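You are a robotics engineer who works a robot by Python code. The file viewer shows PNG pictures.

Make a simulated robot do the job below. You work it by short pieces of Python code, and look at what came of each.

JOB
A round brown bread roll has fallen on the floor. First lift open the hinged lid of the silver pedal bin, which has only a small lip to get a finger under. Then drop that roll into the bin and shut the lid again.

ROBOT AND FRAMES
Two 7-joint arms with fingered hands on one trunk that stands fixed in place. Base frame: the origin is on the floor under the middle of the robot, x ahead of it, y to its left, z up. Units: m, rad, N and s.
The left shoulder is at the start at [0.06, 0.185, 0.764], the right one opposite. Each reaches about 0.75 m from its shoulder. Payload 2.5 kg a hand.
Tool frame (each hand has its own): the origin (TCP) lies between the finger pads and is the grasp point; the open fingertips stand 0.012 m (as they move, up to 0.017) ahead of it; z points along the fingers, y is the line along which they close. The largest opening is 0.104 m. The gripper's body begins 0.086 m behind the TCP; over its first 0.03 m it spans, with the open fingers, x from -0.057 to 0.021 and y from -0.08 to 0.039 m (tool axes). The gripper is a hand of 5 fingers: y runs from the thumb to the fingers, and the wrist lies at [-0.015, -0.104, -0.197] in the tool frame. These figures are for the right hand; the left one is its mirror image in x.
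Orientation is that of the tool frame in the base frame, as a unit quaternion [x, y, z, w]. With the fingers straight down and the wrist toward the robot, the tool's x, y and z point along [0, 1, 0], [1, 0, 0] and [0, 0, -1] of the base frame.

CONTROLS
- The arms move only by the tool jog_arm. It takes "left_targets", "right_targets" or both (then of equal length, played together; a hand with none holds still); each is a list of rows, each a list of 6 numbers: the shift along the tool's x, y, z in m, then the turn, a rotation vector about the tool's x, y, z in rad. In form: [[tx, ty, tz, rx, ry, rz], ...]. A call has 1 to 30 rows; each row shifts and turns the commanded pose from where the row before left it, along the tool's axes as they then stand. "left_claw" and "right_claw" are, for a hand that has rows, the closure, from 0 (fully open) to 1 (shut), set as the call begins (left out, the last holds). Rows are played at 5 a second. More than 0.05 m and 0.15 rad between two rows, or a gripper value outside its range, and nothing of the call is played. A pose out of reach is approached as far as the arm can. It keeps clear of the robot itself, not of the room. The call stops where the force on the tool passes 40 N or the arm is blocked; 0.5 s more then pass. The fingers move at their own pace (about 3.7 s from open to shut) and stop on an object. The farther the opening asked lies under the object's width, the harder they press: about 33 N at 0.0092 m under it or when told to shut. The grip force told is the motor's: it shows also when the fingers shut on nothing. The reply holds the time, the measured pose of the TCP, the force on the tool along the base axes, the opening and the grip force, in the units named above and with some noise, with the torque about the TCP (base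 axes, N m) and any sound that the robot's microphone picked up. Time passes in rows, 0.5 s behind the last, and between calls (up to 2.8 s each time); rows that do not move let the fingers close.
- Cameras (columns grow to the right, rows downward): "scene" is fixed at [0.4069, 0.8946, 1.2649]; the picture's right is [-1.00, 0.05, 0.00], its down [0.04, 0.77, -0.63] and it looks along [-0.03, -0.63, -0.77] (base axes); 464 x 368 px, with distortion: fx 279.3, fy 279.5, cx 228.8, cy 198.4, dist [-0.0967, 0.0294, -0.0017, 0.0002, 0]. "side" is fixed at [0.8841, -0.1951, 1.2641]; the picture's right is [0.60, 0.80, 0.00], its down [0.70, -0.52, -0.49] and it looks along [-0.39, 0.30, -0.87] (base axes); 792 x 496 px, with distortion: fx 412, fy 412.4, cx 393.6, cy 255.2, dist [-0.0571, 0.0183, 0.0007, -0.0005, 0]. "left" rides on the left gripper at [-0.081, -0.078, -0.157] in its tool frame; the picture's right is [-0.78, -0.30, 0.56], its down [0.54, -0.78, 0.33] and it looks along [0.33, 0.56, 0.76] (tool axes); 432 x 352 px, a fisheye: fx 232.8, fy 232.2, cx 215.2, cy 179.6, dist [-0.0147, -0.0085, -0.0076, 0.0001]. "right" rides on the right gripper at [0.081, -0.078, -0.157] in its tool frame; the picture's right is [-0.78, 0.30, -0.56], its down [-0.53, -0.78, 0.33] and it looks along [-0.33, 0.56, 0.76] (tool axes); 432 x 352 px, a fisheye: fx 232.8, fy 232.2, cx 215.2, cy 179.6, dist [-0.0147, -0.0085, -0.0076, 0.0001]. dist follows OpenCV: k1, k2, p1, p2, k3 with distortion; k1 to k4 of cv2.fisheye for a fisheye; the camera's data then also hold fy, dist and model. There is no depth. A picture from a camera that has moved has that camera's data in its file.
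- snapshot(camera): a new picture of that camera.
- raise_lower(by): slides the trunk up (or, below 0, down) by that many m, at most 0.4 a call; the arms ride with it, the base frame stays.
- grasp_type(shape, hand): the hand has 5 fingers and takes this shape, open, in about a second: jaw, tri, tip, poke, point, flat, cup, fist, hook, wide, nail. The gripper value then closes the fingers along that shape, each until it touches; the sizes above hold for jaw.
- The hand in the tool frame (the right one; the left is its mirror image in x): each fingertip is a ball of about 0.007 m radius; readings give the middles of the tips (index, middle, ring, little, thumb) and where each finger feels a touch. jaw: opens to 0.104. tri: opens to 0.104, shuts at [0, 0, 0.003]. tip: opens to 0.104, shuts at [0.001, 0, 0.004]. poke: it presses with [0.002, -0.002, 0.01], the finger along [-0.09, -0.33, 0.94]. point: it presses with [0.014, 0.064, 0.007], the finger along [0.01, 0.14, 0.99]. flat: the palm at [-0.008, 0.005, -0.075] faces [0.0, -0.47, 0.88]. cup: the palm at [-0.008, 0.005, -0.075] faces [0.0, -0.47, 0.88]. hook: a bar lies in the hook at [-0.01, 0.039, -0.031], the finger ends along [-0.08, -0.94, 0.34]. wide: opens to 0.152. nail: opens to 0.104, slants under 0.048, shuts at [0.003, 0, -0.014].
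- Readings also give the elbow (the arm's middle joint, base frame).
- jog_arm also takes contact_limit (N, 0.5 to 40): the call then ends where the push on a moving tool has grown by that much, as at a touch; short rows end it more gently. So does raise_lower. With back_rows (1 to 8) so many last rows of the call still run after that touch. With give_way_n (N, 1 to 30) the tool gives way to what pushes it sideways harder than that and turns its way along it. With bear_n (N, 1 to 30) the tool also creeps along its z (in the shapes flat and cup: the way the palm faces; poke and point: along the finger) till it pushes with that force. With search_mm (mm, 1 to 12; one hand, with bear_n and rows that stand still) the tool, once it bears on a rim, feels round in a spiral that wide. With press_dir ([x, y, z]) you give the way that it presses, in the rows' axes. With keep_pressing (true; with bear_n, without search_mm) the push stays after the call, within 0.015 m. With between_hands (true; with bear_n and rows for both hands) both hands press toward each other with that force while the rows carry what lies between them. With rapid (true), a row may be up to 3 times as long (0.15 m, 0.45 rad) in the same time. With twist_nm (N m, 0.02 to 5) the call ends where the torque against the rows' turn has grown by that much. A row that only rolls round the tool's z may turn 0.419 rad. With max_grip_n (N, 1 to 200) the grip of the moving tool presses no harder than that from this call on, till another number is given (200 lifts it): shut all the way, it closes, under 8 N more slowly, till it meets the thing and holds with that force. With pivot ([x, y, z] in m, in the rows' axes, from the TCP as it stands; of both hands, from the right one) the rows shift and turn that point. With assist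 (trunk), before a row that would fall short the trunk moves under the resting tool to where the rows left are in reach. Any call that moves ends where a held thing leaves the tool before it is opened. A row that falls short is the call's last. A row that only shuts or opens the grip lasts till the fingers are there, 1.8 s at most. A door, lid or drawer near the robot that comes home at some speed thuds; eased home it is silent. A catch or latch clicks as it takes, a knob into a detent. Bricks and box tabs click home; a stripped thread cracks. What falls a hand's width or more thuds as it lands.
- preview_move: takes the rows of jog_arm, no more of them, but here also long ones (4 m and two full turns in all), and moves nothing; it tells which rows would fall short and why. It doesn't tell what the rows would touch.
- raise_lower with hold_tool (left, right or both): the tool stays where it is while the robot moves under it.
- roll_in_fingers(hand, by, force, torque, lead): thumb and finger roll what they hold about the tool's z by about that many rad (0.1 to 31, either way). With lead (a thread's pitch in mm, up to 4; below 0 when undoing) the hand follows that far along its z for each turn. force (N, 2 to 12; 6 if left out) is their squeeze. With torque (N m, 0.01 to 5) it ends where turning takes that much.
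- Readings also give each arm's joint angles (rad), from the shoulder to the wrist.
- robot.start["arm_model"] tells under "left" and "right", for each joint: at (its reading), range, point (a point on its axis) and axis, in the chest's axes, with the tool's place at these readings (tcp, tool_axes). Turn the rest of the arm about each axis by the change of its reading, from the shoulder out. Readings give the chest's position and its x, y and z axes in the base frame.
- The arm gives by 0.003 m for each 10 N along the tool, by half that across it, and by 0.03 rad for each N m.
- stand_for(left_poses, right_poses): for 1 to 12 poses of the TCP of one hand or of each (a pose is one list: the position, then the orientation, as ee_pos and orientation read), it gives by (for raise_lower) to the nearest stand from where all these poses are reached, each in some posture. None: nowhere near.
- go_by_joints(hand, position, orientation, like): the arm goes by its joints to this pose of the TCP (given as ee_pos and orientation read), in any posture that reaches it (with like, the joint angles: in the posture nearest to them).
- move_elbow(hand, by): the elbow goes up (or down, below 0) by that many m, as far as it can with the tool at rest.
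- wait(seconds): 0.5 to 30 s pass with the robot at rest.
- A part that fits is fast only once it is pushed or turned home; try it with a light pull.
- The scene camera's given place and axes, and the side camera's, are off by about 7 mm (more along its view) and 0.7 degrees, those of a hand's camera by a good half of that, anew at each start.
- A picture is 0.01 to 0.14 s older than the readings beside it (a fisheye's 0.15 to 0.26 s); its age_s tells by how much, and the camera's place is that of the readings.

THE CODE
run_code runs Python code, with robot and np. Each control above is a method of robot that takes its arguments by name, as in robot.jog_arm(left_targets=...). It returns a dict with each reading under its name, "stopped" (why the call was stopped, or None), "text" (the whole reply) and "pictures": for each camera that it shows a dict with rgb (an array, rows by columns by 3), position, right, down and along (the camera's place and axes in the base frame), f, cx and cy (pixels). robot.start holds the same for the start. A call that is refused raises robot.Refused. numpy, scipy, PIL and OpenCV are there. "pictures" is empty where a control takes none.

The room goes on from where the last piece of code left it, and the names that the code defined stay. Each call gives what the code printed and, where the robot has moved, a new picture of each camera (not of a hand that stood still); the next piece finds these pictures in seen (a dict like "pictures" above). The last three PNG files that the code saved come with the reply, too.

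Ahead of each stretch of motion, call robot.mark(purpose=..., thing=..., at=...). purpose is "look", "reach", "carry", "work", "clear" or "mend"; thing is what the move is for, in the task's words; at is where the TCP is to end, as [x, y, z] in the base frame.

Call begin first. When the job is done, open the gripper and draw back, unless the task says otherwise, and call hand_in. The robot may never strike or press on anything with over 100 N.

Request:
begin()

```text
The code runs in /workdir/runs/start0.
clock: 0.0
left_ee_pos: [0.426, 0.3128, 0.7603]
left_orientation: [0.707, 0.707, -0.001, 0.001]
left_force: [-0.3, -0.5, 0.8]
left_moment: [-0.03, 0.0, 0.02]
left_width: 0.1038
left_grip_force: 0.1
left_shape: jaw
left_fingertips: [[-0.0062, 0.0579, 0.0031], [0.0118, 0.0595, 0.0034], [0.0278, 0.0607, 0.001], [0.0429, 0.0569, -0.0191], [-0.0003, -0.0592, 0.0019]]
left_joint angles: [1.311, 1.023, -0.363, 1.824, 1.216, -2.014, 0.449]
left_elbow: [0.2082, 0.4134, 0.7462]
right_ee_pos: [0.5185, -0.1045, 0.7577]
right_orientation: [0.707, 0.707, -0.002, 0.0]
right_force: [-0.2, 0.2, 0.2]
right_moment: [0.01, 0.02, -0.01]
right_width: 0.1037
right_grip_force: 0.1
right_shape: jaw
right_fingertips: [[0.0064, 0.0579, 0.0033], [-0.0115, 0.0594, 0.0042], [-0.0278, 0.0583, 0.0], [-0.0427, 0.0572, -0.0197], [-0.0002, -0.0593, 0.0016]]
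right_joint angles: [1.552, 0.377, -0.759, 1.541, 0.878, -1.977, 0.752]
right_elbow: [0.3146, -0.2747, 0.7748]
trunk travel left (down, up): [-0.319, 0.531]
chest position: [0.0031, 0.0001, 0.7642]
chest axes: [[1.0, -0.0002, -0.0039], [0.0002, 1.0, -0.0011], [0.0039, 0.0011, 1.0]]
at 0 s; pictures: scene, right, left, side
```

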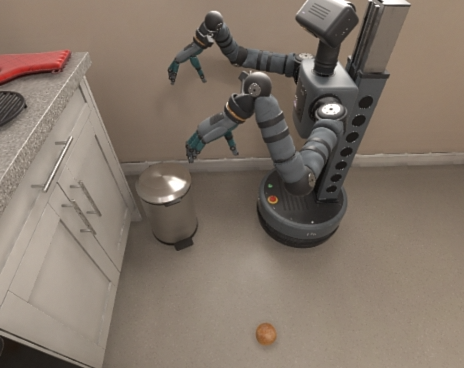

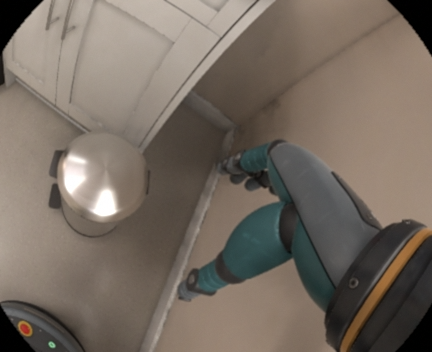

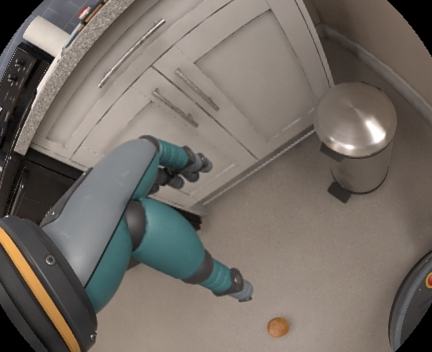

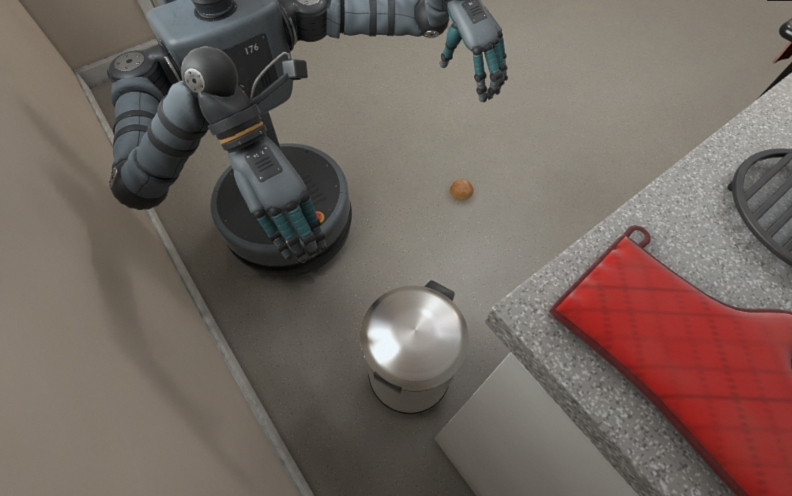

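```python
import cv2, json
from PIL import Image
from scipy.spatial.transform import Rotation as Rot
S=robot.start
print(S.keys())
P=S['pictures']
for k,v in P.items():
    print(k,{a:(b if a!='rgb' else b.shape) for a,b in v.items()})
print(S['arm_model'])
def crop(p,box,name,s=6):
    im=Image.fromarray(p['rgb']).crop(box)
    im=im.resize((im.width*s,im.height*s),Image.BICUBIC); im.save(name)
crop(P['side'],(340,260,490,430),'a.png')
crop(P['scene'],(120,150,220,260),'b.png',9)
crop(P['left'],(300,70,410,215),'c.png',7)
```

```text
dict_keys(['stopped', 'text', 'clock', 'left_ee_pos', 'left_orientation', 'left_force', 'left_moment', 'left_width', 'left_grip_force', 'left_shape', 'left_fingertips', 'left_joint angles', 'left_elbow', 'right_ee_pos', 'right_orientation', 'right_force', 'right_moment', 'right_width', 'right_grip_force', 'right_shape', 'right_fingertips', 'right_joint angles', 'right_elbow', 'trunk travel left (down, up)', 'chest position', 'chest axes', 'pictures', 'arm_model'])
scene {'position': array([0.4069, 0.8946, 1.2649]), 'right': array([-0.9987,  0.0517,  0.    ]), 'down': array([ 0.04  ,  0.7718, -0.6345]), 'along': array([-0.0328, -0.6337, -0.7729]), 'f': 279.3, 'cx': 228.8, 'cy': 198.4, 'fy': 279.5, 'dist': array([-0.0967,  0.0294, -0.0017,  0.0002,  0.    ]), 'model': 'radial', 'age_s': 0.019, 'rgb': (368, 464, 3)}
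right {'position': array([ 0.439 , -0.0221,  0.916 ]), 'right': array([ 0.2976, -0.7757,  0.5566]), 'down': array([-0.7779, -0.535 , -0.3295]), 'along': array([ 0.5534, -0.3349, -0.7626]), 'f': 232.8, 'cx': 215.2, 'cy': 179.6, 'fy': 232.2, 'dist': array([-0.0147, -0.0085, -0.0076,  0.0001]), 'model': 'fisheye', 'age_s': 0.246, 'rgb': (352, 432, 3)}
left {'position': array([0.3486, 0.2334, 0.9173]), 'right': array([-0.2971, -0.7762, -0.5561]), 'down': array([-0.7767,  0.5352, -0.3321]), 'along': array([ 0.5554,  0.3333, -0.7619]), 'f': 232.8, 'cx': 215.2, 'cy': 179.6, 'fy': 232.2, 'dist': array([-0.0147, -0.0085, -0.0076,  0.0001]), 'model': 'fisheye', 'age_s': 0.209, 'rgb': (352, 432, 3)}
side {'position': array([ 0.8841, -0.1951,  1.2641]), 'right': array([0.6014, 0.7989, 0.    ]), 'down': array([ 0.6953, -0.5234, -0.4926]), 'along': array([-0.3935,  0.2962, -0.8703]), 'f': 412.0, 'cx': 393.6, 'cy': 255.2, 'fy': 412.4, 'dist': array([-0.0571,  0.0183,  0.0007, -0.0005,  0.    ]), 'model': 'radial', 'age_s': 0.027, 'rgb': (496, 792, 3)}
{'left': {'at': [1.31144, 1.02294, -0.36285, 1.82387, 1.21667, -2.01376, 0.44942], 'range': [[-1.15192, 2.96706], [-0.40143, 2.56563], [-2.56563, 2.56563], [0.03491, 2.51327], [-2.86234, 2.86234], [-2.00713, 2.00713], [-3.00197, 3.00197]], 'point': [[0.057, 0.1239, 0.0003], [0.057, 0.1841, 0.0004], [0.0978, 0.2533, -0.0102], [0.2037, 0.4109, -0.0183], [0.2476, 0.3944, 0.0514], [0.3146, 0.3262, 0.196], [0.348, 0.3262, 0.1523]], 'axis': [[0.0, -1.0, -0.0011], [0.2526, -0.0011, 0.9676], [-0.504, -0.8537, 0.1306], [0.6825, -0.4864, -0.5456], [-0.3863, 0.3937, -0.8341], [-0.3453, -0.9003, -0.265], [-0.6071, -0.001, 0.7946]], 'slides': [False, False, False, False, False, False, False], 'tcp': [0.4203, 0.3114, -0.0006], 'tool_axes': [[0.0001, 1.0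, 0.0013], [1.0, -0.0002, 0.0067], [0.0067, 0.0013, -1.0]]}, 'right': {'at': [1.5523, 0.37751, -0.75904, 1.54043, 0.8772, -1.97693, 0.75294], 'range': [[-1.15192, 2.96706], [-0.40143, 2.56563], [-2.56563, 2.56563], [0.03491, 2.51327], [-2.86234, 2.86234], [-2.00713, 2.00713], [-3.00197, 3.00197]], 'point': [[0.057, -0.1257, 0.0], [0.057, -0.1859, 0.0], [0.1323, -0.2157, -0.0012], [0.3132, -0.2726, 0.0106], [0.3555, -0.2291, 0.0688], [0.4062, -0.1203, 0.1939], [0.4396, -0.1203, 0.1502]], 'axis': [[0.0, -1.0, -0.0011], [-0.0146, 0.0011, -0.9999], [0.9295, -0.3686, -0.014], [-0.2573, -0.6752, 0.6913], [0.2923, 0.6275, 0.7216], [0.5438, -0.7298, 0.4143], [0.6071, 0.0013, -0.7946]], 'slides': [False, False, False, False, False, False, False], 'tcp': [0.512, -0.105, -0.0026], 'tool_axes': [[-0.0006, 1.0, 0.0011], [1.0, 0.0006, 0.0067], [0.0067, 0.0011, -1.0]]}}
at 0 s; pictures: a.png, b.png, c.png
```

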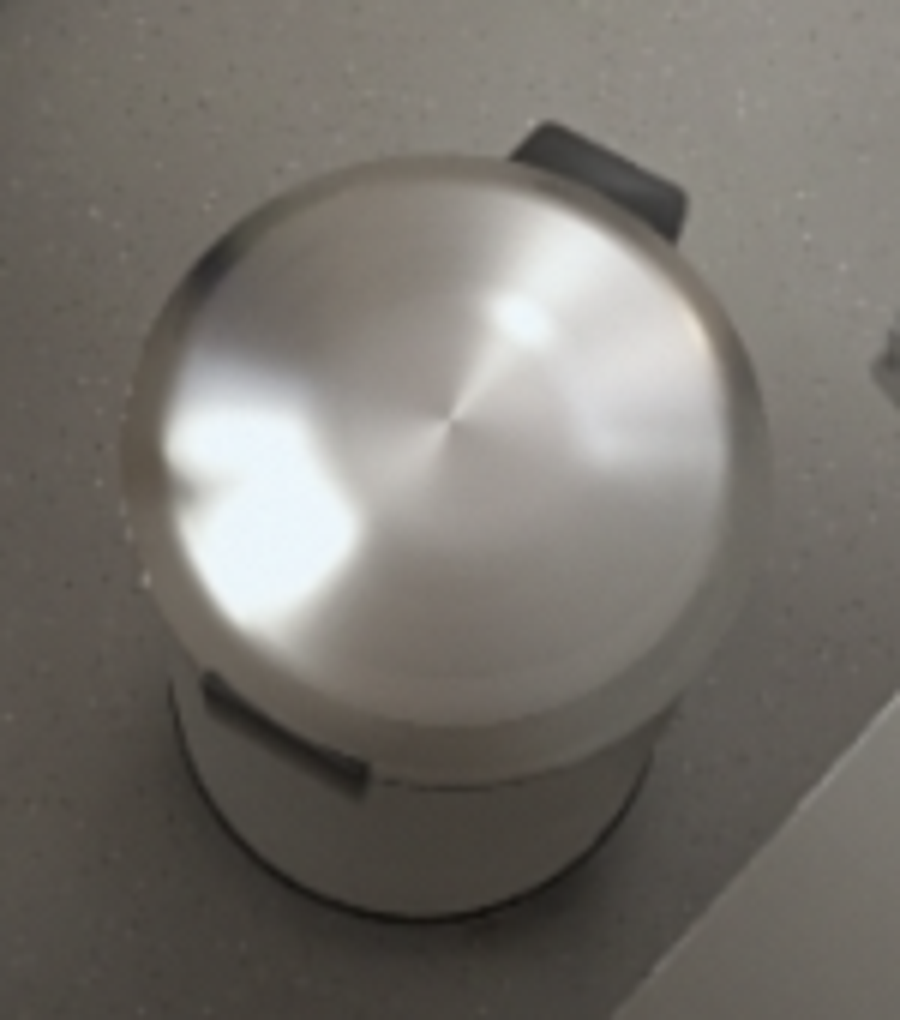

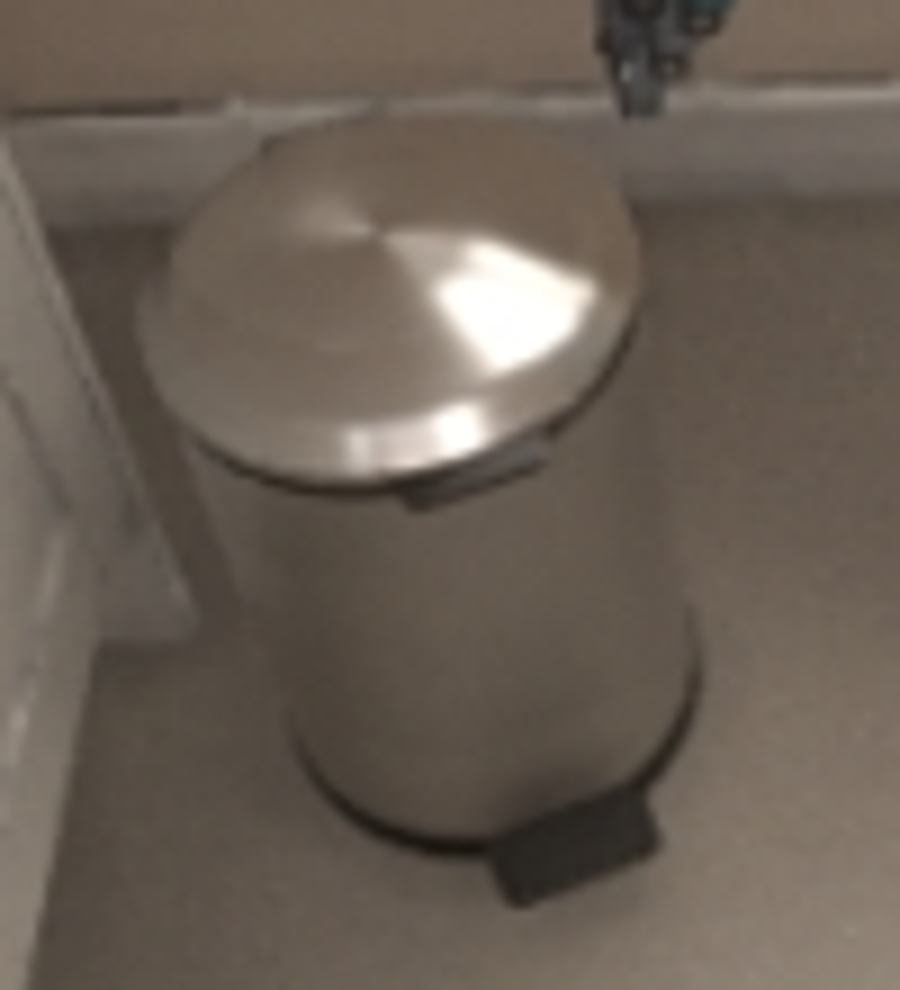

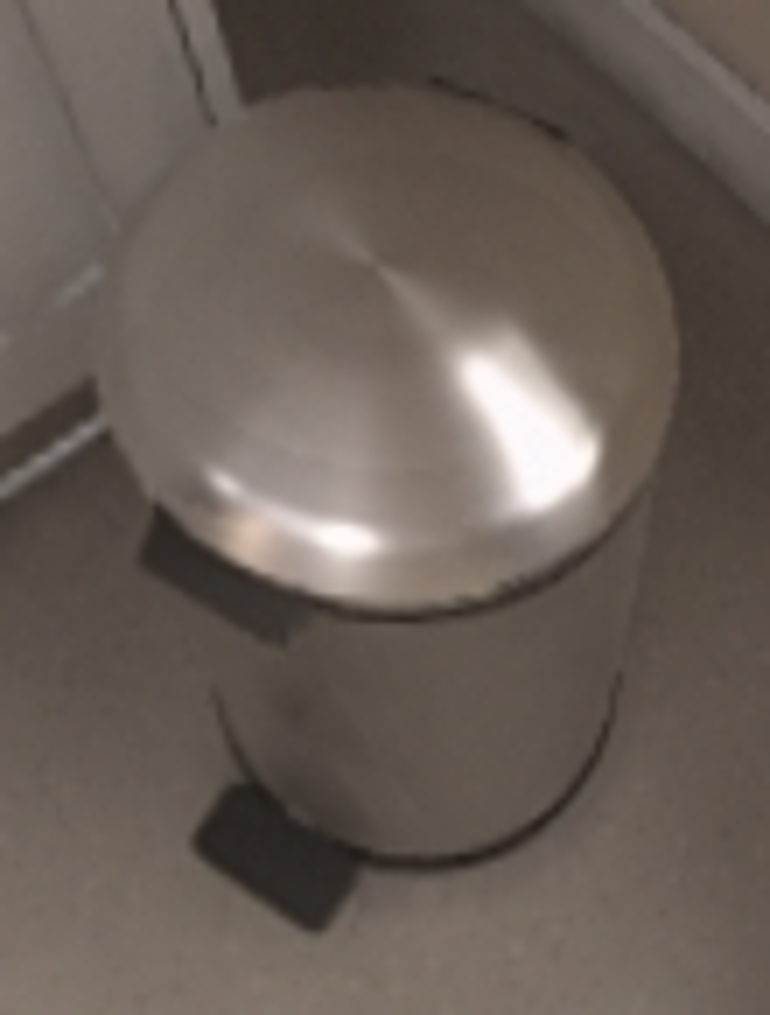

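```python
def KD(p):
    K=np.array([[p['f'],0,p['cx']],[0,p.get('fy',p['f']),p['cy']],[0,0,1.]])
    return K,np.array(p['dist'],float)
def Rc(p):
    M=np.array([p['right'],p['down'],p['along']],float).T
    u,s,vt=np.linalg.svd(M); return u@vt
def ray(p,uv):
    K,D=KD(p); pts=np.array([[uv]],float)
    if p['model']=='fisheye': n=cv2.fisheye.undistortPoints(pts,K,D)[0,0]
    else: n=cv2.undistortPoints(pts,K,D)[0,0]
    d=Rc(p)@np.array([n[0],n[1],1.]); return np.array(p['position'],float),d/np.linalg.norm(d)
def proj(p,X):
    K,D=KD(p); X=np.atleast_2d(np.array(X,float)); Xc=(X-p['position'])@Rc(p)
    if p['model']=='fisheye': o=cv2.fisheye.projectPoints(Xc[None],np.zeros(3),np.zeros(3),K,D)[0]
    else: o=cv2.projectPoints(Xc,np.zeros(3),np.zeros(3),K,D)[0]
    return o.reshape(-1,2)
def tri(obs):
    A=np.zeros((3,3));b=np.zeros(3)
    for p,uv in obs:
        o,d=ray(p,uv);M=np.eye(3)-np.outer(d,d);A+=M;b+=M@o
    X=np.linalg.solve(A,b)
    return X,[np.round(proj(p,X)[0]-uv,1) for p,uv in obs]
def onz(p,uv,z):
    o,d=ray(p,uv);return o+d*(z-o[2])/d[2]
def uc(box,s,uv): return (box[0]+(uv[0]+.5)/s-.5,box[1]+(uv[1]+.5)/s-.5)
np.set_printoptions(precision=4,suppress=True)
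crop(P['right'],(40,120,160,245),'a.png',8)
def mosaic(l,name):
    W=sum(i.width for i in l);H=max(i.height for i in l);m=Image.new('RGB',(W,H));x=0
    for i in l: m.paste(i,(x,0));x+=i.width
    m.save(name)
def cr(p,box,s):
    im=Image.fromarray(p['rgb']).crop(box);return im.resize((im.width*s,im.height*s),Image.BICUBIC)
mosaic([cr(P['side'],(441,169,481,209),10),cr(P['scene'],(246,314,286,354),10),cr(P['left'],(258,307,298,347),10)],'b.png')
crop(P['scene'],(0,0,464,368),'c.png',3)
```

```text
at 0 s; pictures: a.png, b.png, c.png
```

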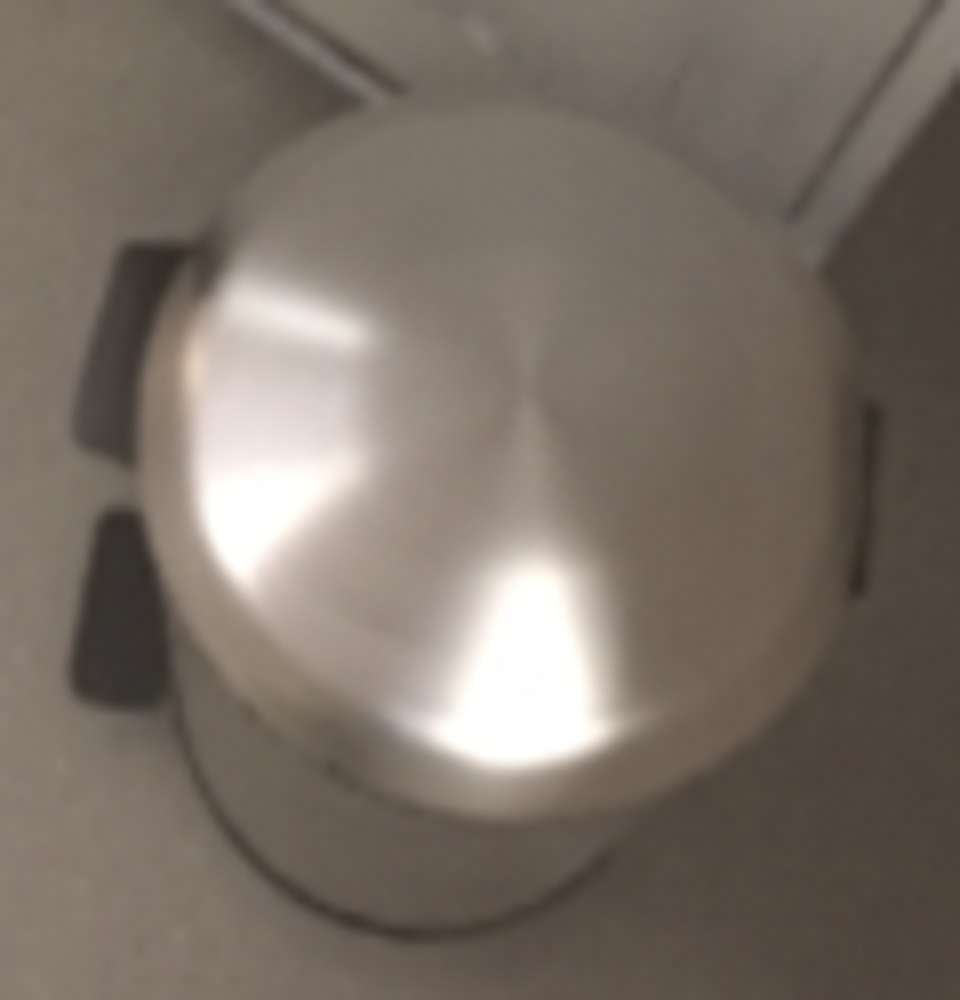

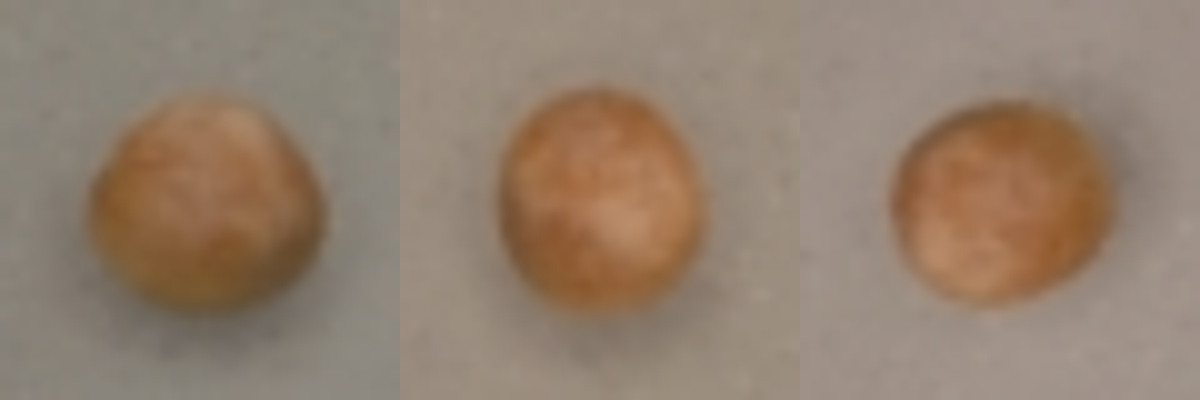

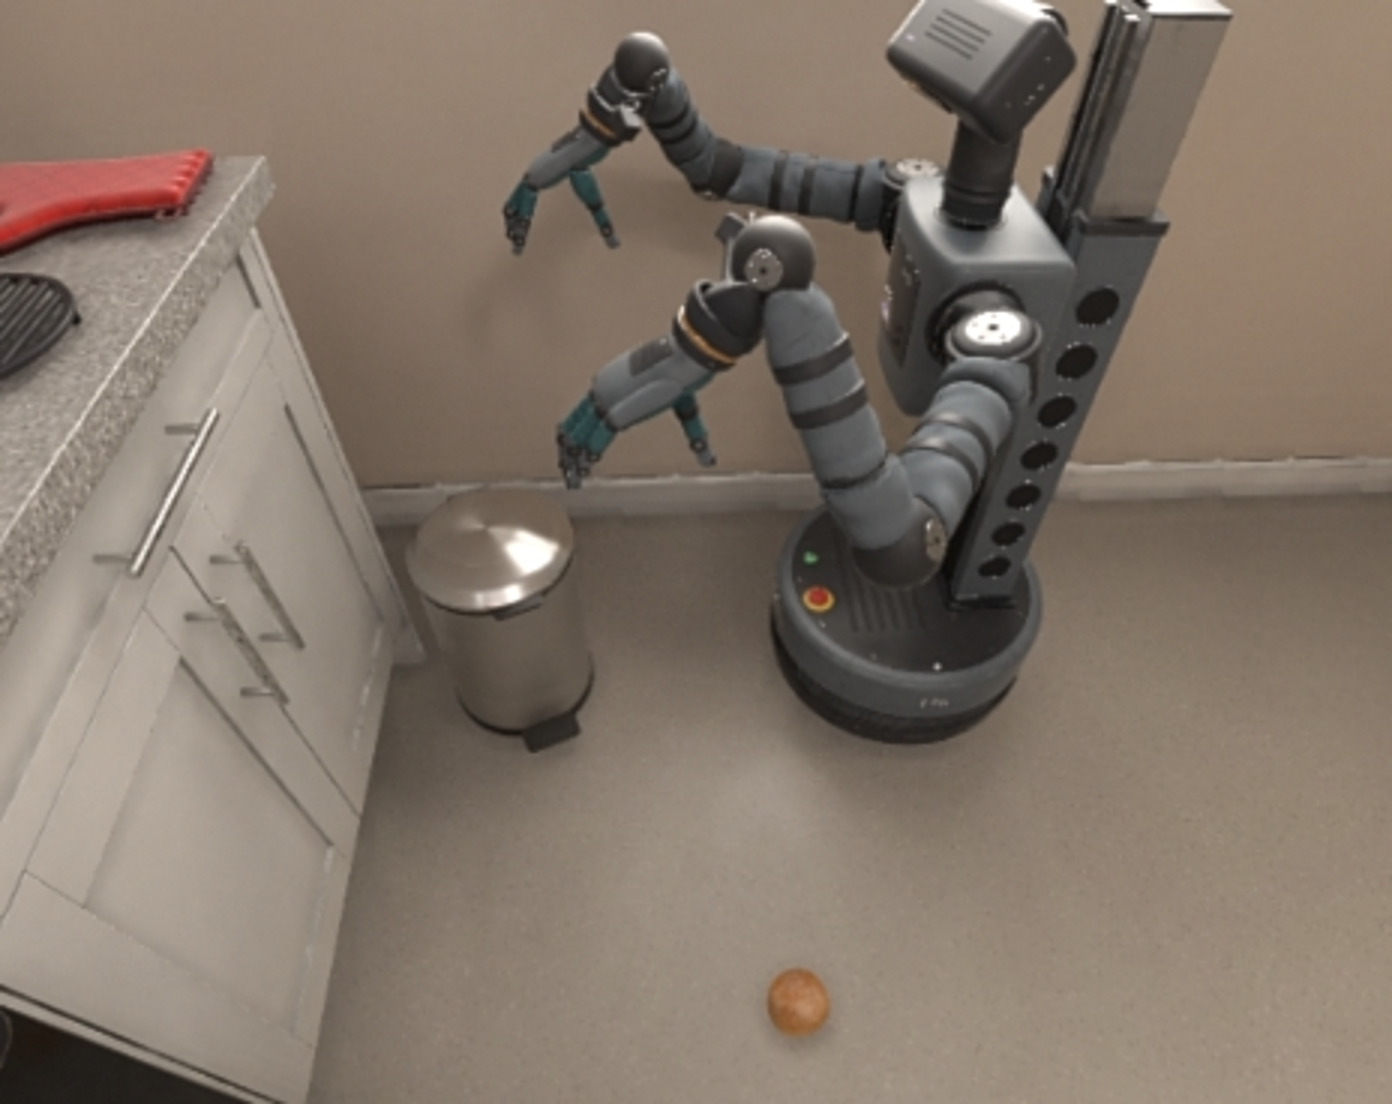

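```python
sd=lambda uv:(P['side'],uc((340,260),6,uv))
sc=lambda uv:(P['scene'],uc((120,150),9,uv))
lf=lambda uv:(P['left'],uc((300,70),7,uv))
rt=lambda uv:(P['right'],uc((40,120),8,uv))
F={}
F['apex']=[sd((450,424)),sc((376,236)),lf((377,265)),rt((527,384))]
F['lipA']=[sd((688,193)),sc((418,508)),lf((138,562)),rt((122,243))]  # +x corner
F['lipB']=[sd((545,119)),sc((547,459)),lf((284,643)),rt((72,440))]
F['hingeA']=[sd((368,768)),lf((430,77)),rt((880,402))]
F['hingeB']=[sd((205,676)),lf((570,135)),rt((864,598))]
F['pedA']=[sc((517,908)),lf((190,845)),rt((102,512))]
F['pedB']=[sc((662,850)),lf((320,936)),rt((68,698))]
F['roll']=[(P['side'],uc((441,169),10,(207,203))),(P['scene'],uc((246,314),10,(201,202))),(P['left'],uc((258,307),10,(202,203)))]
for k,o in F.items(): print(k,*tri(o))
for k in ['apex','lipA','lipB']: print(k,'hand cams',*tri(F[k][2:]))
X=tri(F['roll'])[0]
for c,w in (('side',23.5),('scene',20.6),('left',20)):
    print(c,w/P[c]['f']*np.linalg.norm(X-P[c]['position']))
print('wall',[onz(P['scene'],np.array(u)/3,0) for u in [(600,520),(1100,503),(1380,492)]],[onz(P['side'],u,0) for u in [(313,495),(200,290)]])
print('counter corner',tri([(P['side'],(487,320)),(P['scene'],(265/3,157/3))]))
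print('cab',[onz(P['scene'],np.array(u)/3,0.1) for u in [(392,660),(305,1100)]])
```

```text
apex [0.6665 0.0248 0.3871] [array([-0.8, -0.5]), array([-1.7, -1. ]), array([0. , 2.7]), array([0.1, 0.5])]
lipA [0.6398 0.1697 0.3529] [array([-1. , -0.2]), array([-2.1, -0.8]), array([0.2, 2.4]), array([-0.4,  0.5])]
lipB [0.5793 0.1434 0.3526] [array([-1.4,  0.2]), array([-1.5, -0.8]), array([-0.5,  2.5]), array([-0.2,  0. ])]
hingeA [ 0.7442 -0.0738  0.3674] [array([-1.3, -0.1]), array([-0.2,  0.6]), array([ 0.4, -1. ])]
hingeB [ 0.6819 -0.1012  0.3656] [array([-1.7, -0.3]), array([-0.3,  0.8]), array([ 0.5, -1.2])]
pedA [0.6388 0.2009 0.0329] [array([-1.8, -0.8]), array([0.1, 2.5]), array([0.2, 0.4])]
pedB [0.5569 0.1654 0.0279] [array([-1.2, -0.7]), array([-0.5,  2.2]), array([0.6, 0.5])]
roll [0.2397 0.6128 0.0088] [array([-0.8,  0.9]), array([-0.9, -0.3]), array([-1.1,  1.3])]
apex hand cams [0.6626 0.0248 0.402 ] [array([0.5, 0.4]), array([ 0.2, -0.6])]
lipA hand cams [0.6396 0.1671 0.3622] [array([0.4, 0.3]), array([ 0.1, -0.6])]
lipB hand cams [0.5779 0.14   0.3646] [array([0.4, 0.3]), array([ 0.1, -0.5])]
side 0.0927403857953726
scene 0.09574184924231924
left 0.08509511228054223
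wall [array([ 0.5248, -0.3569,  0.    ]), array([-0.5699, -0.3565,  0.    ]), array([-1.2673, -0.3648,  0.    ])] [array([ 0.7736, -0.3831,  0.    ]), array([ 0.0248, -0.3727,  0.    ])]
counter corner (array([ 0.8215, -0.0432,  0.8945]), [array([-5.7, -2.8]), array([-1.8,  0.4])])
cab [array([0.8682, 0.0571, 0.1   ]), array([0.8745, 0.7287, 0.1   ])]
at 0 s; pictures: none, as the robot has not moved
```

```python
from PIL import ImageDraw
def pose(r,h): return np.array(r[h+'_ee_pos']),Rot.from_quat(r[h+'_orientation']).as_matrix()
def tips(r,h):
    p,R=pose(r,h);return p+np.array(r[h+'_fingertips'])@R.T
def ov(p,box,s,pts,col='red',rad=3):
    im=cr(p,box,s);d=ImageDraw.Draw(im)
    for u in proj(p,pts):
        x=(u[0]-box[0]+.5)*s-.5;y=(u[1]-box[1]+.5)*s-.5
        d.ellipse([x-rad,y-rad,x+rad,y+rad],outline=col)
    return im
TL,TR=tips(S,'left'),tips(S,'right')
mosaic([ov(P['side'],(430,40,515,110),9,TL),ov(P['side'],(260,200,335,270),9,TR)],'a.png')
mosaic([ov(P['scene'],(178,125,248,175),10,TL),ov(P['scene'],(155,50,225,100),10,TR)],'b.png')
mosaic([ov(P['left'],(150,140,270,315),5,TL),ov(P['right'],(165,140,285,315),5,TR)],'c.png')
```

```text
at 0 s; pictures: a.png, b.png, c.png
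```

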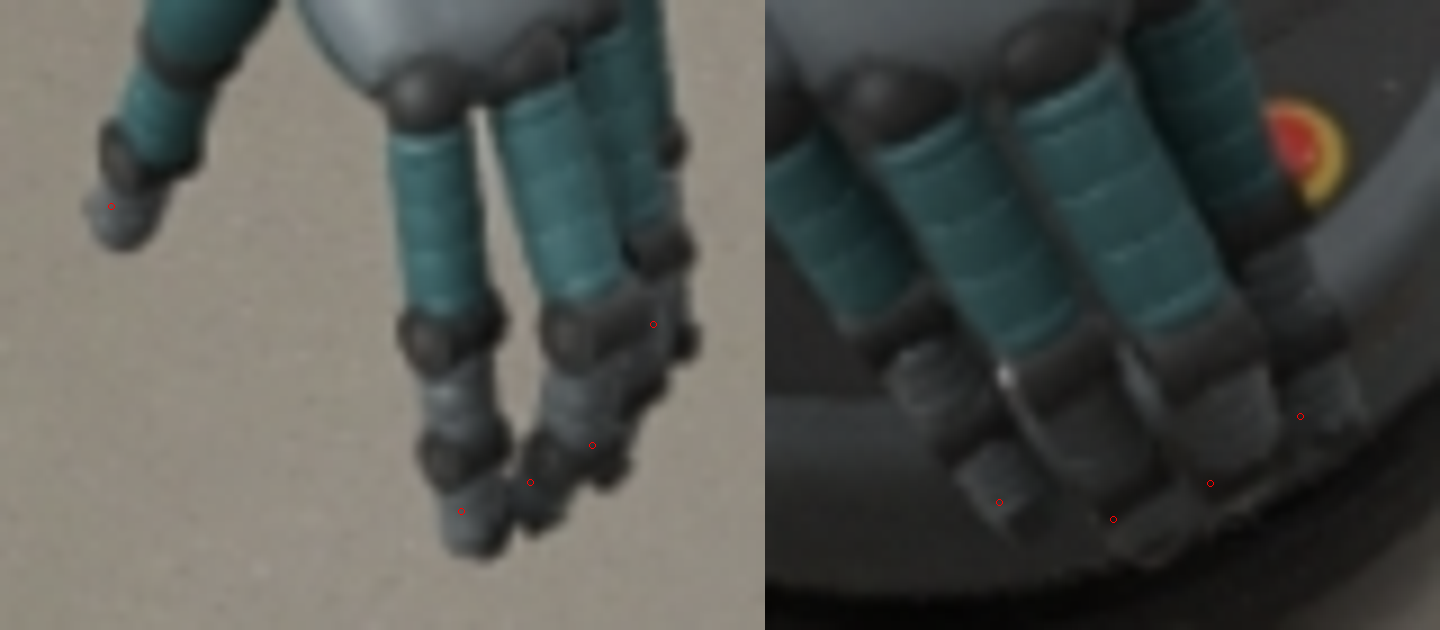

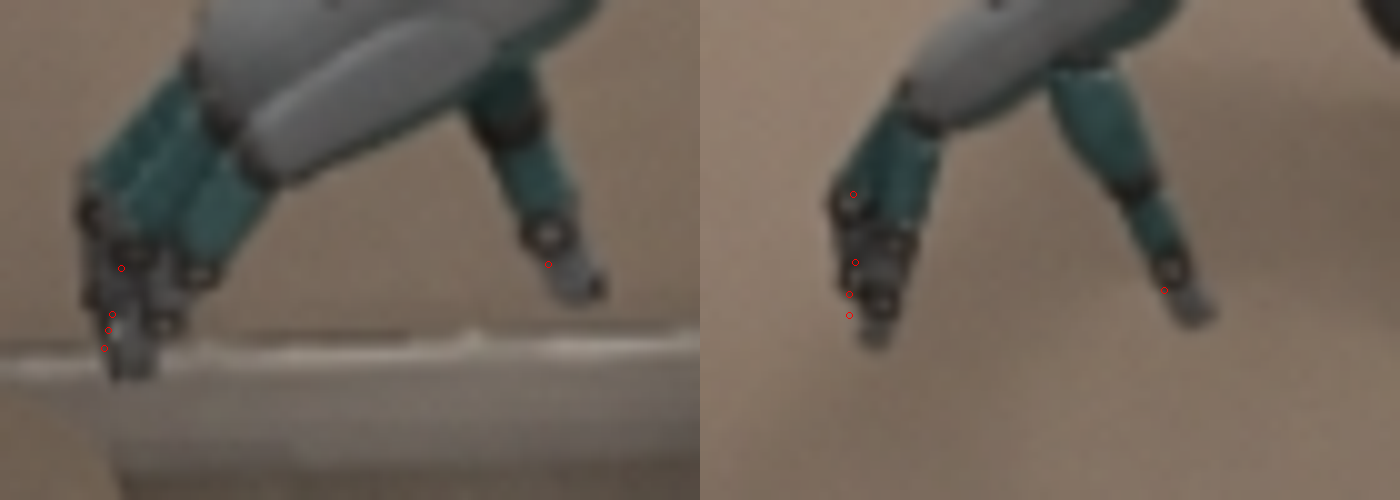

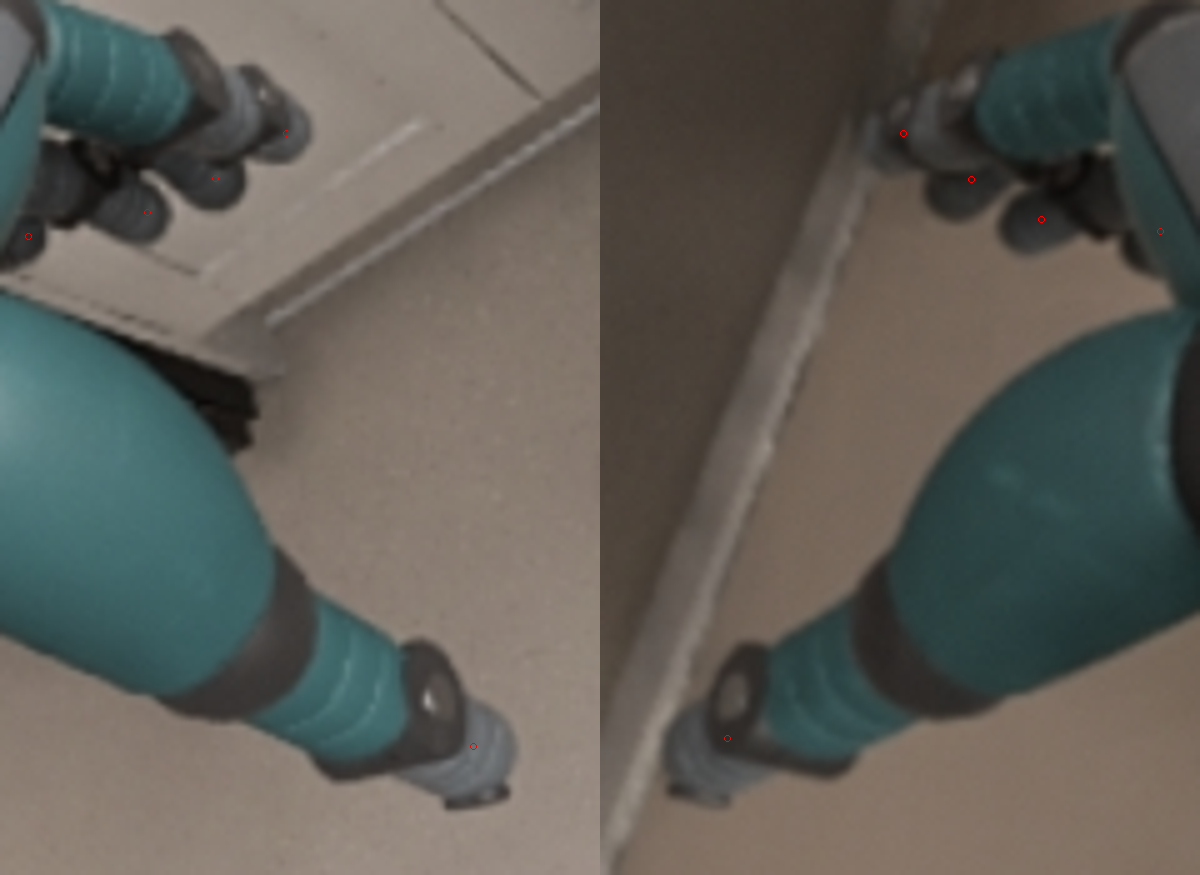

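```python
from scipy.optimize import least_squares
for k in P: P[k]['name']=k
cams=['side','scene','left','right']
CAL={c:np.zeros(6) for c in cams}
def adj(p,x=None):
    x=CAL[p['name']] if x is None else x
    R=Rc(p);q=dict(p);q['position']=np.array(p['position'])+R@x[:3]
    R2=R@Rot.from_rotvec(x[3:]).as_matrix();q['right'],q['down'],q['along']=R2.T;return q
KN=[(P['side'],uc((430,40),9,(122,218)),TL[4]),(P['side'],uc((430,40),9,(476,524)),TL[0]),(P['side'],uc((430,40),9,(540,503)),TL[1]),
(P['scene'],uc((178,125),10,(580,283)),TL[4]),(P['scene'],uc((155,50),10,(493,308)),TR[4]),(P['scene'],uc((155,50),10,(175,332)),TR[0]),(P['scene'],uc((178,125),10,(132,362)),TL[2]),
(P['left'],uc((150,140),5,(283,135)),TL[0]),(P['left'],uc((150,140),5,(214,182)),TL[1]),(P['left'],uc((150,140),5,(142,214)),TL[2]),(P['left'],uc((150,140),5,(474,750)),TL[4]),
(P['right'],uc((165,140),5,(293,146)),TR[0]),(P['right'],uc((165,140),5,(357,190)),TR[1]),(P['right'],uc((165,140),5,(430,224)),TR[2]),(P['right'],uc((165,140),5,(108,750)),TR[4])]
F['estop']=[(P['side'],uc((260,200),9,(1290-765,152))),(P['scene'],uc((0,0),3,(818,598))),(P['right'],(25,328))]
ZP={'roll':(0.03,0.008)}
def BA():
    names=list(F);X0=np.concatenate([tri(F[k])[0] for k in names])
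    def res(x):
        r=[];C={c:x[6*i:6*i+6] for i,c in enumerate(cams)}
        for c in cams:
            s=1 if c in('side','scene') else .55
            r+=list(C[c]/(s*np.array([.005,.005,.008,.008,.008,.008])))
        for p,uv,X in KN: r+=list((proj(adj(p,C[p['name']]),X)[0]-uv)/(0.7 if p['name'] in('side','scene') else 1.2))
        for j,k in enumerate(names):
            X=x[24+3*j:27+3*j]
            for p,uv in F[k]: r+=list((proj(adj(p,C[p['name']]),X)[0]-uv)/0.6)
            if k in ZP: r.append((X[2]-ZP[k][0])/ZP[k][1])
        return np.array(r)
    o=least_squares(res,np.r_[np.zeros(24),X0],loss='soft_l1')
    cov=np.linalg.inv(o.jac.T@o.jac);sg=np.sqrt(np.diag(cov))
    for i,c in enumerate(cams): CAL[c]=o.x[6*i:6*i+6];print(c,CAL[c])
    G={}
    for j,k in enumerate(names): G[k]=o.x[24+3*j:27+3*j];print(k,G[k],sg[24+3*j:27+3*j],[np.round(proj(adj(p),G[k])[0]-uv,1) for p,uv in F[k]])
    print(o.cost);return G
G=BA()
# lid circle from outline points
rim=[sd(u) for u in [(120,460),(772,470),(450,788),(420,153),(215,250),(660,715),(690,250)]]+[lf(u) for u in [(400,612),(680,360),(96,350),(560,578),(640,485),(350,83)]]+[rt(u) for u in [(137,440),(520,820),(480,95),(280,735),(760,735),(730,175)]]+[sc(u) for u in [(330,483),(640,260),(140,330),(590,385),(220,455)]]
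def rr(x): return [np.hypot(*(onz(adj(p),uv,x[2])[:2]-x[:2]))-x[3] for p,uv in rim]
o=least_squares(rr,[.66,.02,.36,.12]);print('lid',o.x,np.round(o.fun,4))
base=[sd(u) for u in [(420,922),(260,872),(580,865),(180,745),(648,770)]]+[lf(u) for u in [(420,868),(560,815),(612,730),(230,745)]]+[rt(u) for u in [(430,942),(250,862),(570,893),(190,755)]]+[sc(u) for u in [(440,852),(330,800),(690,730)]]
o=least_squares(lambda x:[np.hypot(*(onz(adj(p),uv,0.003)[:2]-x[:2]))-x[2] for p,uv in base],[.66,.02,.12]);print('base',o.x,np.round(o.fun,4))
```

```text
side [-0.0006 -0.0025 -0.0075 -0.0029 -0.0032 -0.0015]
scene [-0.0019  0.0007  0.0067  0.0086 -0.0077 -0.0032]
left [ 0.0007 -0.0005  0.0012 -0.0015 -0.0013  0.0033]
right [ 0.0025 -0.0018  0.0006 -0.0002  0.0003  0.0012]
apex [0.6692 0.0226 0.3909] [0.0021 0.0018 0.0036] [array([ 0.6, -0.2]), array([ 0. , -0.1]), array([-0. ,  0.1]), array([0.5, 0.4])]
lipA [0.6423 0.1672 0.358 ] [0.0019 0.0017 0.0036] [array([ 0.2, -0.1]), array([-0.6,  0.1]), array([ 0.3, -0.2]), array([-0.2,  0.3])]
lipB [0.5816 0.1409 0.3582] [0.0017 0.0016 0.0036] [array([-0.1,  0. ]), array([0.2, 0.1]), array([-0.2, -0.1]), array([-0., -0.])]
hingeA [ 0.7459 -0.0755  0.3644] [0.0026 0.0021 0.0043] [array([-0.1,  0.1]), array([-0. , -0.1]), array([-0.2, -0.1])]
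hingeB [ 0.6834 -0.1031  0.3622] [0.0023 0.0022 0.0043] [array([-0.3,  0. ]), array([-0.1,  0.1]), array([-0. , -0.2])]
pedA [0.6405 0.1988 0.0456] [0.0032 0.0026 0.008 ] [array([-0.4, -0.1]), array([0.2, 0.4]), array([ 0. , -0.1])]
pedB [0.5589 0.1638 0.0427] [0.0028 0.0026 0.0082] [array([ 0.3, -0.1]), array([-0.2,  0.1]), array([ 0.2, -0. ])]
roll [0.2459 0.6023 0.0265] [0.0031 0.004  0.0065] [array([0.2, 0.1]), array([ 0.2, -0.2]), array([-0.1, -0. ])]
estop [0.1668 0.0464 0.2317] [0.0032 0.0024 0.0059] [array([-0.5,  0.2]), array([-0.1, -0. ]), array([-0.5, -0.1])]
8.921074651878786
lid [0.6683 0.0229 0.3552 0.1255] [ 0.0007 -0.0012  0.0008  0.0011 -0.0015 -0.0001  0.0038  0.0007  0.0006
 -0.0015  0.0037 -0.0011  0.0024 -0.0008 -0.0016 -0.0029 -0.0012 -0.0002
  0.0002  0.0004 -0.0014 -0.001  -0.0008  0.0011]
base [0.6675 0.0207 0.1233] [-0.0026  0.0012  0.0001  0.0007  0.0025 -0.0023  0.0002  0.0021  0.0036
 -0.0007  0.0008 -0.0013  0.0016 -0.0043 -0.0004 -0.0012]
at 0 s; pictures: none, as the robot has not moved
```

```python
AM=S['arm_model']
def fk(h,q,cz):
    m=AM[h];R=np.eye(3);p=np.zeros(3);pts=[]
    for i in range(7):
        a=np.array(m['axis'][i]);c=np.array(m['point'][i]);pts.append(R@c+p)
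        Ri=Rot.from_rotvec(a/np.linalg.norm(a)*(q[i]-m['at'][i])).as_matrix()
        p=p+R@(c-Ri@c);R=R@Ri
    o=np.array([0.004,0,cz-0.002])
    return R@np.array(m['tcp'])+p+o,R@np.array(m['tool_axes']).T,np.array(pts)+o
def ik(h,p,R,cz,q0,w=0.002):
    lo,hi=np.array(AM[h]['range']).T
    def f(q):
        a,b,_=fk(h,q,cz);return np.r_[a-p,0.3*Rot.from_matrix(b@R.T).as_rotvec(),w*(q-q0)]
    o=least_squares(f,np.clip(q0,lo+.01,hi-.01),bounds=(lo,hi));return o.x,np.linalg.norm(o.fun[:6])
C=np.array([0.6685,0.0228,0.]);Z=np.array([0,0,1.])
n=(G['lipA']+G['lipB']-G['hingeA']-G['hingeB']);n[2]=0;n/=np.linalg.norm(n);t=np.cross(n,Z)
L=np.array([t,n,Z]).T
for k in G: print(k,(G[k]-C)@L)
H=C-0.125*n+0.357*Z
def Rl(th): return Rot.from_rotvec(t*np.radians(th)).as_matrix()
def lidpt(v,th): return H+Rl(th)@(C+L@np.array(v)-H)
def rv(a,d): return Rot.from_rotvec(np.array(a)*np.radians(d)).as_matrix()
RA=np.array([-n,-Z,t]).T; RB=np.array([n,Z,t]).T
def pq(p,R): return list(map(float,p))+list(map(float,Rot.from_matrix(R).as_quat()))
Rdown=np.array([[0,1,0],[1,0,0],[0,0,-1.]]).T
for yaw in (0,30,65):
  for tilt in (0,15):
    R=rv(Z,yaw)@rv([0,1,0],-tilt)@Rdown
    print(yaw,tilt,robot.stand_for(left_poses=[pq([0.246,0.602,0.022],R)])['text'],ik('left',np.array([0.246,0.602,0.022]),R,0.46,np.array(S['left_joint angles'])))
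for nm,R0 in (('A',RA),('B',rv(Z,-35)@RB)):
    q=np.array([1.2,0.2,-0.3,1.2,0.,-.5,0.])
    for th in (0,25,50,75,100):
        p=lidpt([-0.015,0.134,0.36],th);q,e=ik('right',p,Rl(th)@R0,0.46,q)
        pts=fk('right',q,0.46)[2];print(nm,th,p,np.round(q,2),round(e,3),pts[3],pts[5])
```

```text
apex [ 0.0006 -0.0005  0.3909]
lipA [0.032  0.1433 0.358 ]
lipB [-0.0342  0.1426  0.3582]
hingeA [ 0.0331 -0.1207  0.3644]
hingeB [-0.0352 -0.1218  0.3622]
pedA [0.0427 0.1731 0.0456]
pedB [-0.0461  0.1725  0.0427]
roll [-0.164   0.6982  0.0265]
estop [-0.4531  0.2168  0.2317]
0 0 by: None (array([ 0.2233,  1.4191, -1.4377,  0.7792,  0.455 ,  0.6998,  1.1923]), np.float64(0.00019076599533870061))
0 15 by: None (array([-0.1362,  1.2851, -1.0953,  0.6137,  0.7418,  0.9364,  0.9195]), np.float64(0.000198916209200013))
30 0 by: -0.3 (array([ 0.2002,  1.5584, -1.4232,  1.198 ,  1.3536,  0.2213,  0.7223]), np.float64(9.131960652859467e-05))
30 15 by: -0.3 (array([-0.9705,  1.0737,  0.2572,  1.2994, -1.5543, -0.134 ,  3.002 ]), np.float64(0.008675995324544604))
65 0 by: -0.3 (array([ 0.2642,  1.5613, -1.347 ,  1.4047,  0.357 , -0.4521,  2.187 ]), np.float64(0.00018729981226876753))
65 15 by: -0.3 (array([-0.2784,  0.288 ,  0.8654,  1.5099,  0.0317, -0.6943,  0.467 ]), np.float64(5.7311718673736625e-05))
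A 0 [0.6026 0.1404 0.36  ] [ 1.46 -0.02 -1.41  1.31  0.67 -1.15 -2.12] 0.0 [ 0.3295 -0.1614  0.4334] [0.4149 0.0777 0.4644]
A 25 [0.6125 0.1169 0.4692] [ 1.55  0.09 -1.09  1.28  0.99 -1.11 -2.16] 0.0 [ 0.3316 -0.1912  0.4618] [0.4426 0.0122 0.5703]
A 50 [0.6394 0.0531 0.5573] [ 1.59  0.17 -0.79  1.09  1.31 -1.1  -2.29] 0.0 [ 0.3291 -0.2166  0.479 ] [ 0.485  -0.0884  0.6361]
A 75 [ 0.6783 -0.0391  0.608 ] [ 1.68  0.19 -0.5   0.64  1.59 -1.15 -2.5 ] 0.0 [ 0.3241 -0.2281  0.5057] [ 0.5343 -0.2051  0.6496]
A 100 [ 0.7219 -0.1424  0.6115] [ 1.77  0.25 -0.28  0.15  1.8  -1.19 -2.67] 0.025 [ 0.3144 -0.2472  0.5306] [ 0.5539 -0.305   0.5996]
B 0 [0.6026 0.1404 0.36  ] [ 1.04 -0.4  -1.57  0.63 -1.15 -1.49  1.94] 0.019 [ 0.2689 -0.0619  0.3369] [0.3964 0.1474 0.2633]
B 25 [0.6125 0.1169 0.4692] [ 1.43 -0.4  -1.55  0.83 -0.5  -1.63  1.95] 0.003 [ 0.2996 -0.062   0.4268] [0.4018 0.1724 0.4172]
B 50 [0.6394 0.0531 0.5573] [ 1.64 -0.28 -1.16  0.91 -0.25 -1.61  1.9 ] 0.0 [ 0.3143 -0.0939  0.4838] [0.4263 0.1204 0.5673]
B 75 [ 0.6783 -0.0391  0.608 ] [ 1.81 -0.15 -0.83  0.7   0.02 -1.48  1.85] 0.0 [ 0.3143 -0.1297  0.535 ] [0.4722 0.0118 0.6782]
B 100 [ 0.7219 -0.1424  0.6115] [ 2.02 -0.06 -0.59  0.15  0.28 -1.21  1.72] 0.017 [ 0.2953 -0.1584  0.5907] [ 0.5165 -0.1322  0.7165]
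at 0 s; pictures: scene, side
```

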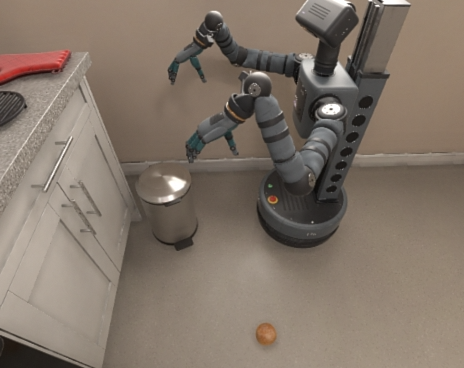

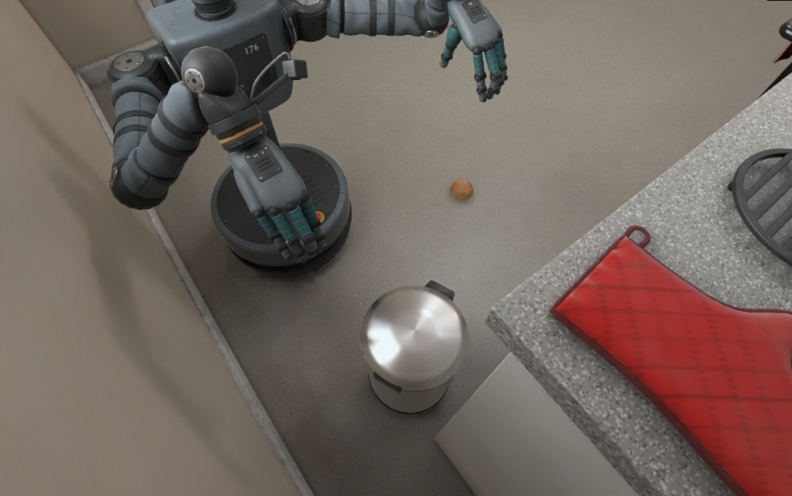

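```python
robot.mark(purpose="reach",thing="lip of the pedal bin's lid",at=[0.603,0.140,0.36])
r=robot.raise_lower(by=-0.305)
r=robot.grasp_type(shape='tip',hand='right')
print(r['text'])
```

```text
clock: 5.1
left_ee_pos: [0.4256, 0.3122, 0.4557]
left_orientation: [0.707, 0.707, -0.001, 0.001]
left_force: [-0.7, -0.6, 0.2]
left_moment: [0.0, 0.02, 0.0]
left_width: 0.1038
left_grip_force: 0.1
left_shape: jaw
left_fingertips: [[-0.0062, 0.0579, 0.0031], [0.0118, 0.0595, 0.0034], [0.0278, 0.0607, 0.001], [0.0429, 0.0569, -0.0191], [-0.0003, -0.0592, 0.0019]]
left_joint angles: [1.309, 1.018, -0.358, 1.82, 1.211, -2.018, 0.447]
left_elbow: [0.208, 0.4074, 0.4379]
right_ee_pos: [0.5179, -0.1036, 0.4533]
right_orientation: [0.707, 0.707, -0.002, 0.0]
right_force: [0.2, -0.5, -0.7]
right_moment: [-0.01, -0.03, -0.01]
right_width: 0.1032
right_grip_force: 0.0
right_shape: tip
right_fingertips: [[0.0009, 0.058, 0.003], [-0.0089, -0.004, -0.0464], [-0.0253, -0.0076, -0.0517], [-0.0368, -0.0081, -0.0556], [-0.0002, -0.0593, 0.0016]]
right_joint angles: [1.553, 0.377, -0.763, 1.538, 0.878, -1.974, 0.752]
right_elbow: [0.3153, -0.2716, 0.4692]
trunk travel left (down, up): [-0.014, 0.836]
chest position: [0.0025, 0.001, 0.4591]
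chest axes: [[1.0, 0.0, -0.0039], [0.0, 1.0, -0.0011], [0.0039, 0.0011, 1.0]]
at 5 s; pictures: scene, right, left, side
```

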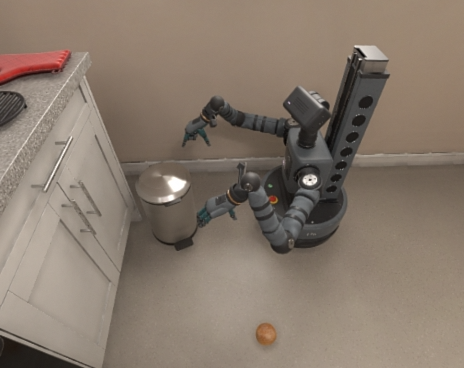

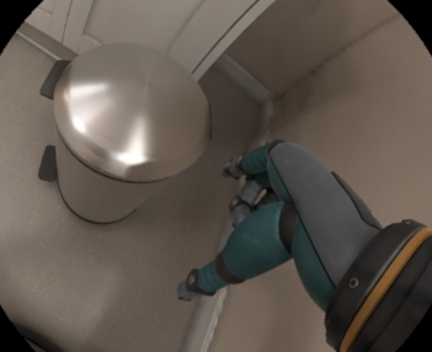

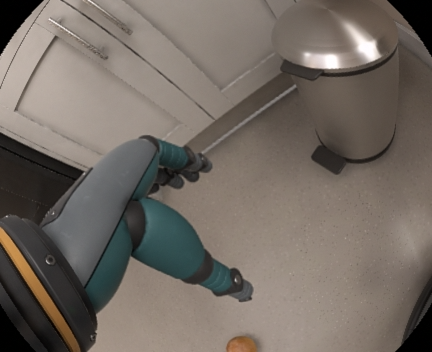

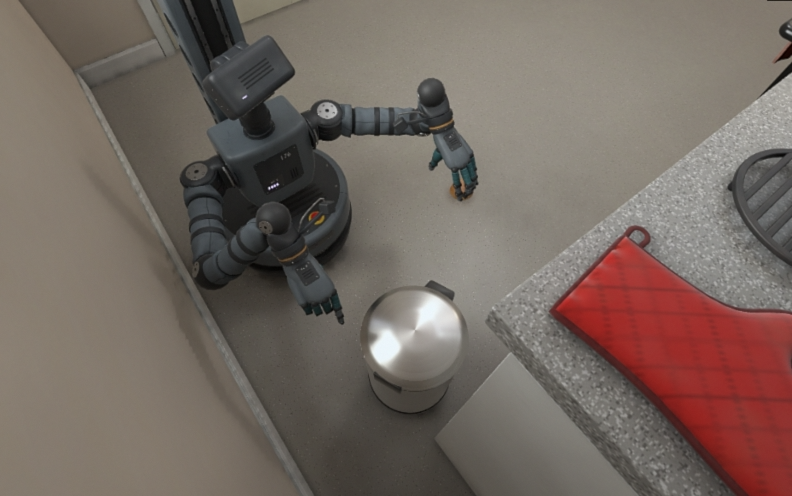

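```python
def grab():
    Q={k:dict(v) for k,v in seen.items()}
    for k in Q: Q[k]['name']=k
    return Q
P1=grab();r1=r
def lidmodel(th):
    pts=[[0.1255*np.cos(a),0.1255*np.sin(a),0.355] for a in np.linspace(0,2*np.pi,37)]+[[0.033,0.143,0.358],[-0.034,0.143,0.358],[0,0,0.391]]
    return np.array([lidpt(v,th) for v in pts])
ov(adj(P1['left']),(262,0,412,185),7,lidmodel(0)).save('a.png')
ov(adj(P1['right']),(30,35,220,230),6,lidmodel(0)).save('b.png')
mosaic([cr(P1['left'],(272,48,332,92),12),cr(P1['right'],(32,52,82,108),12)],'c.png')
```

```text
at 5 s; pictures: a.png, b.png, c.png
```

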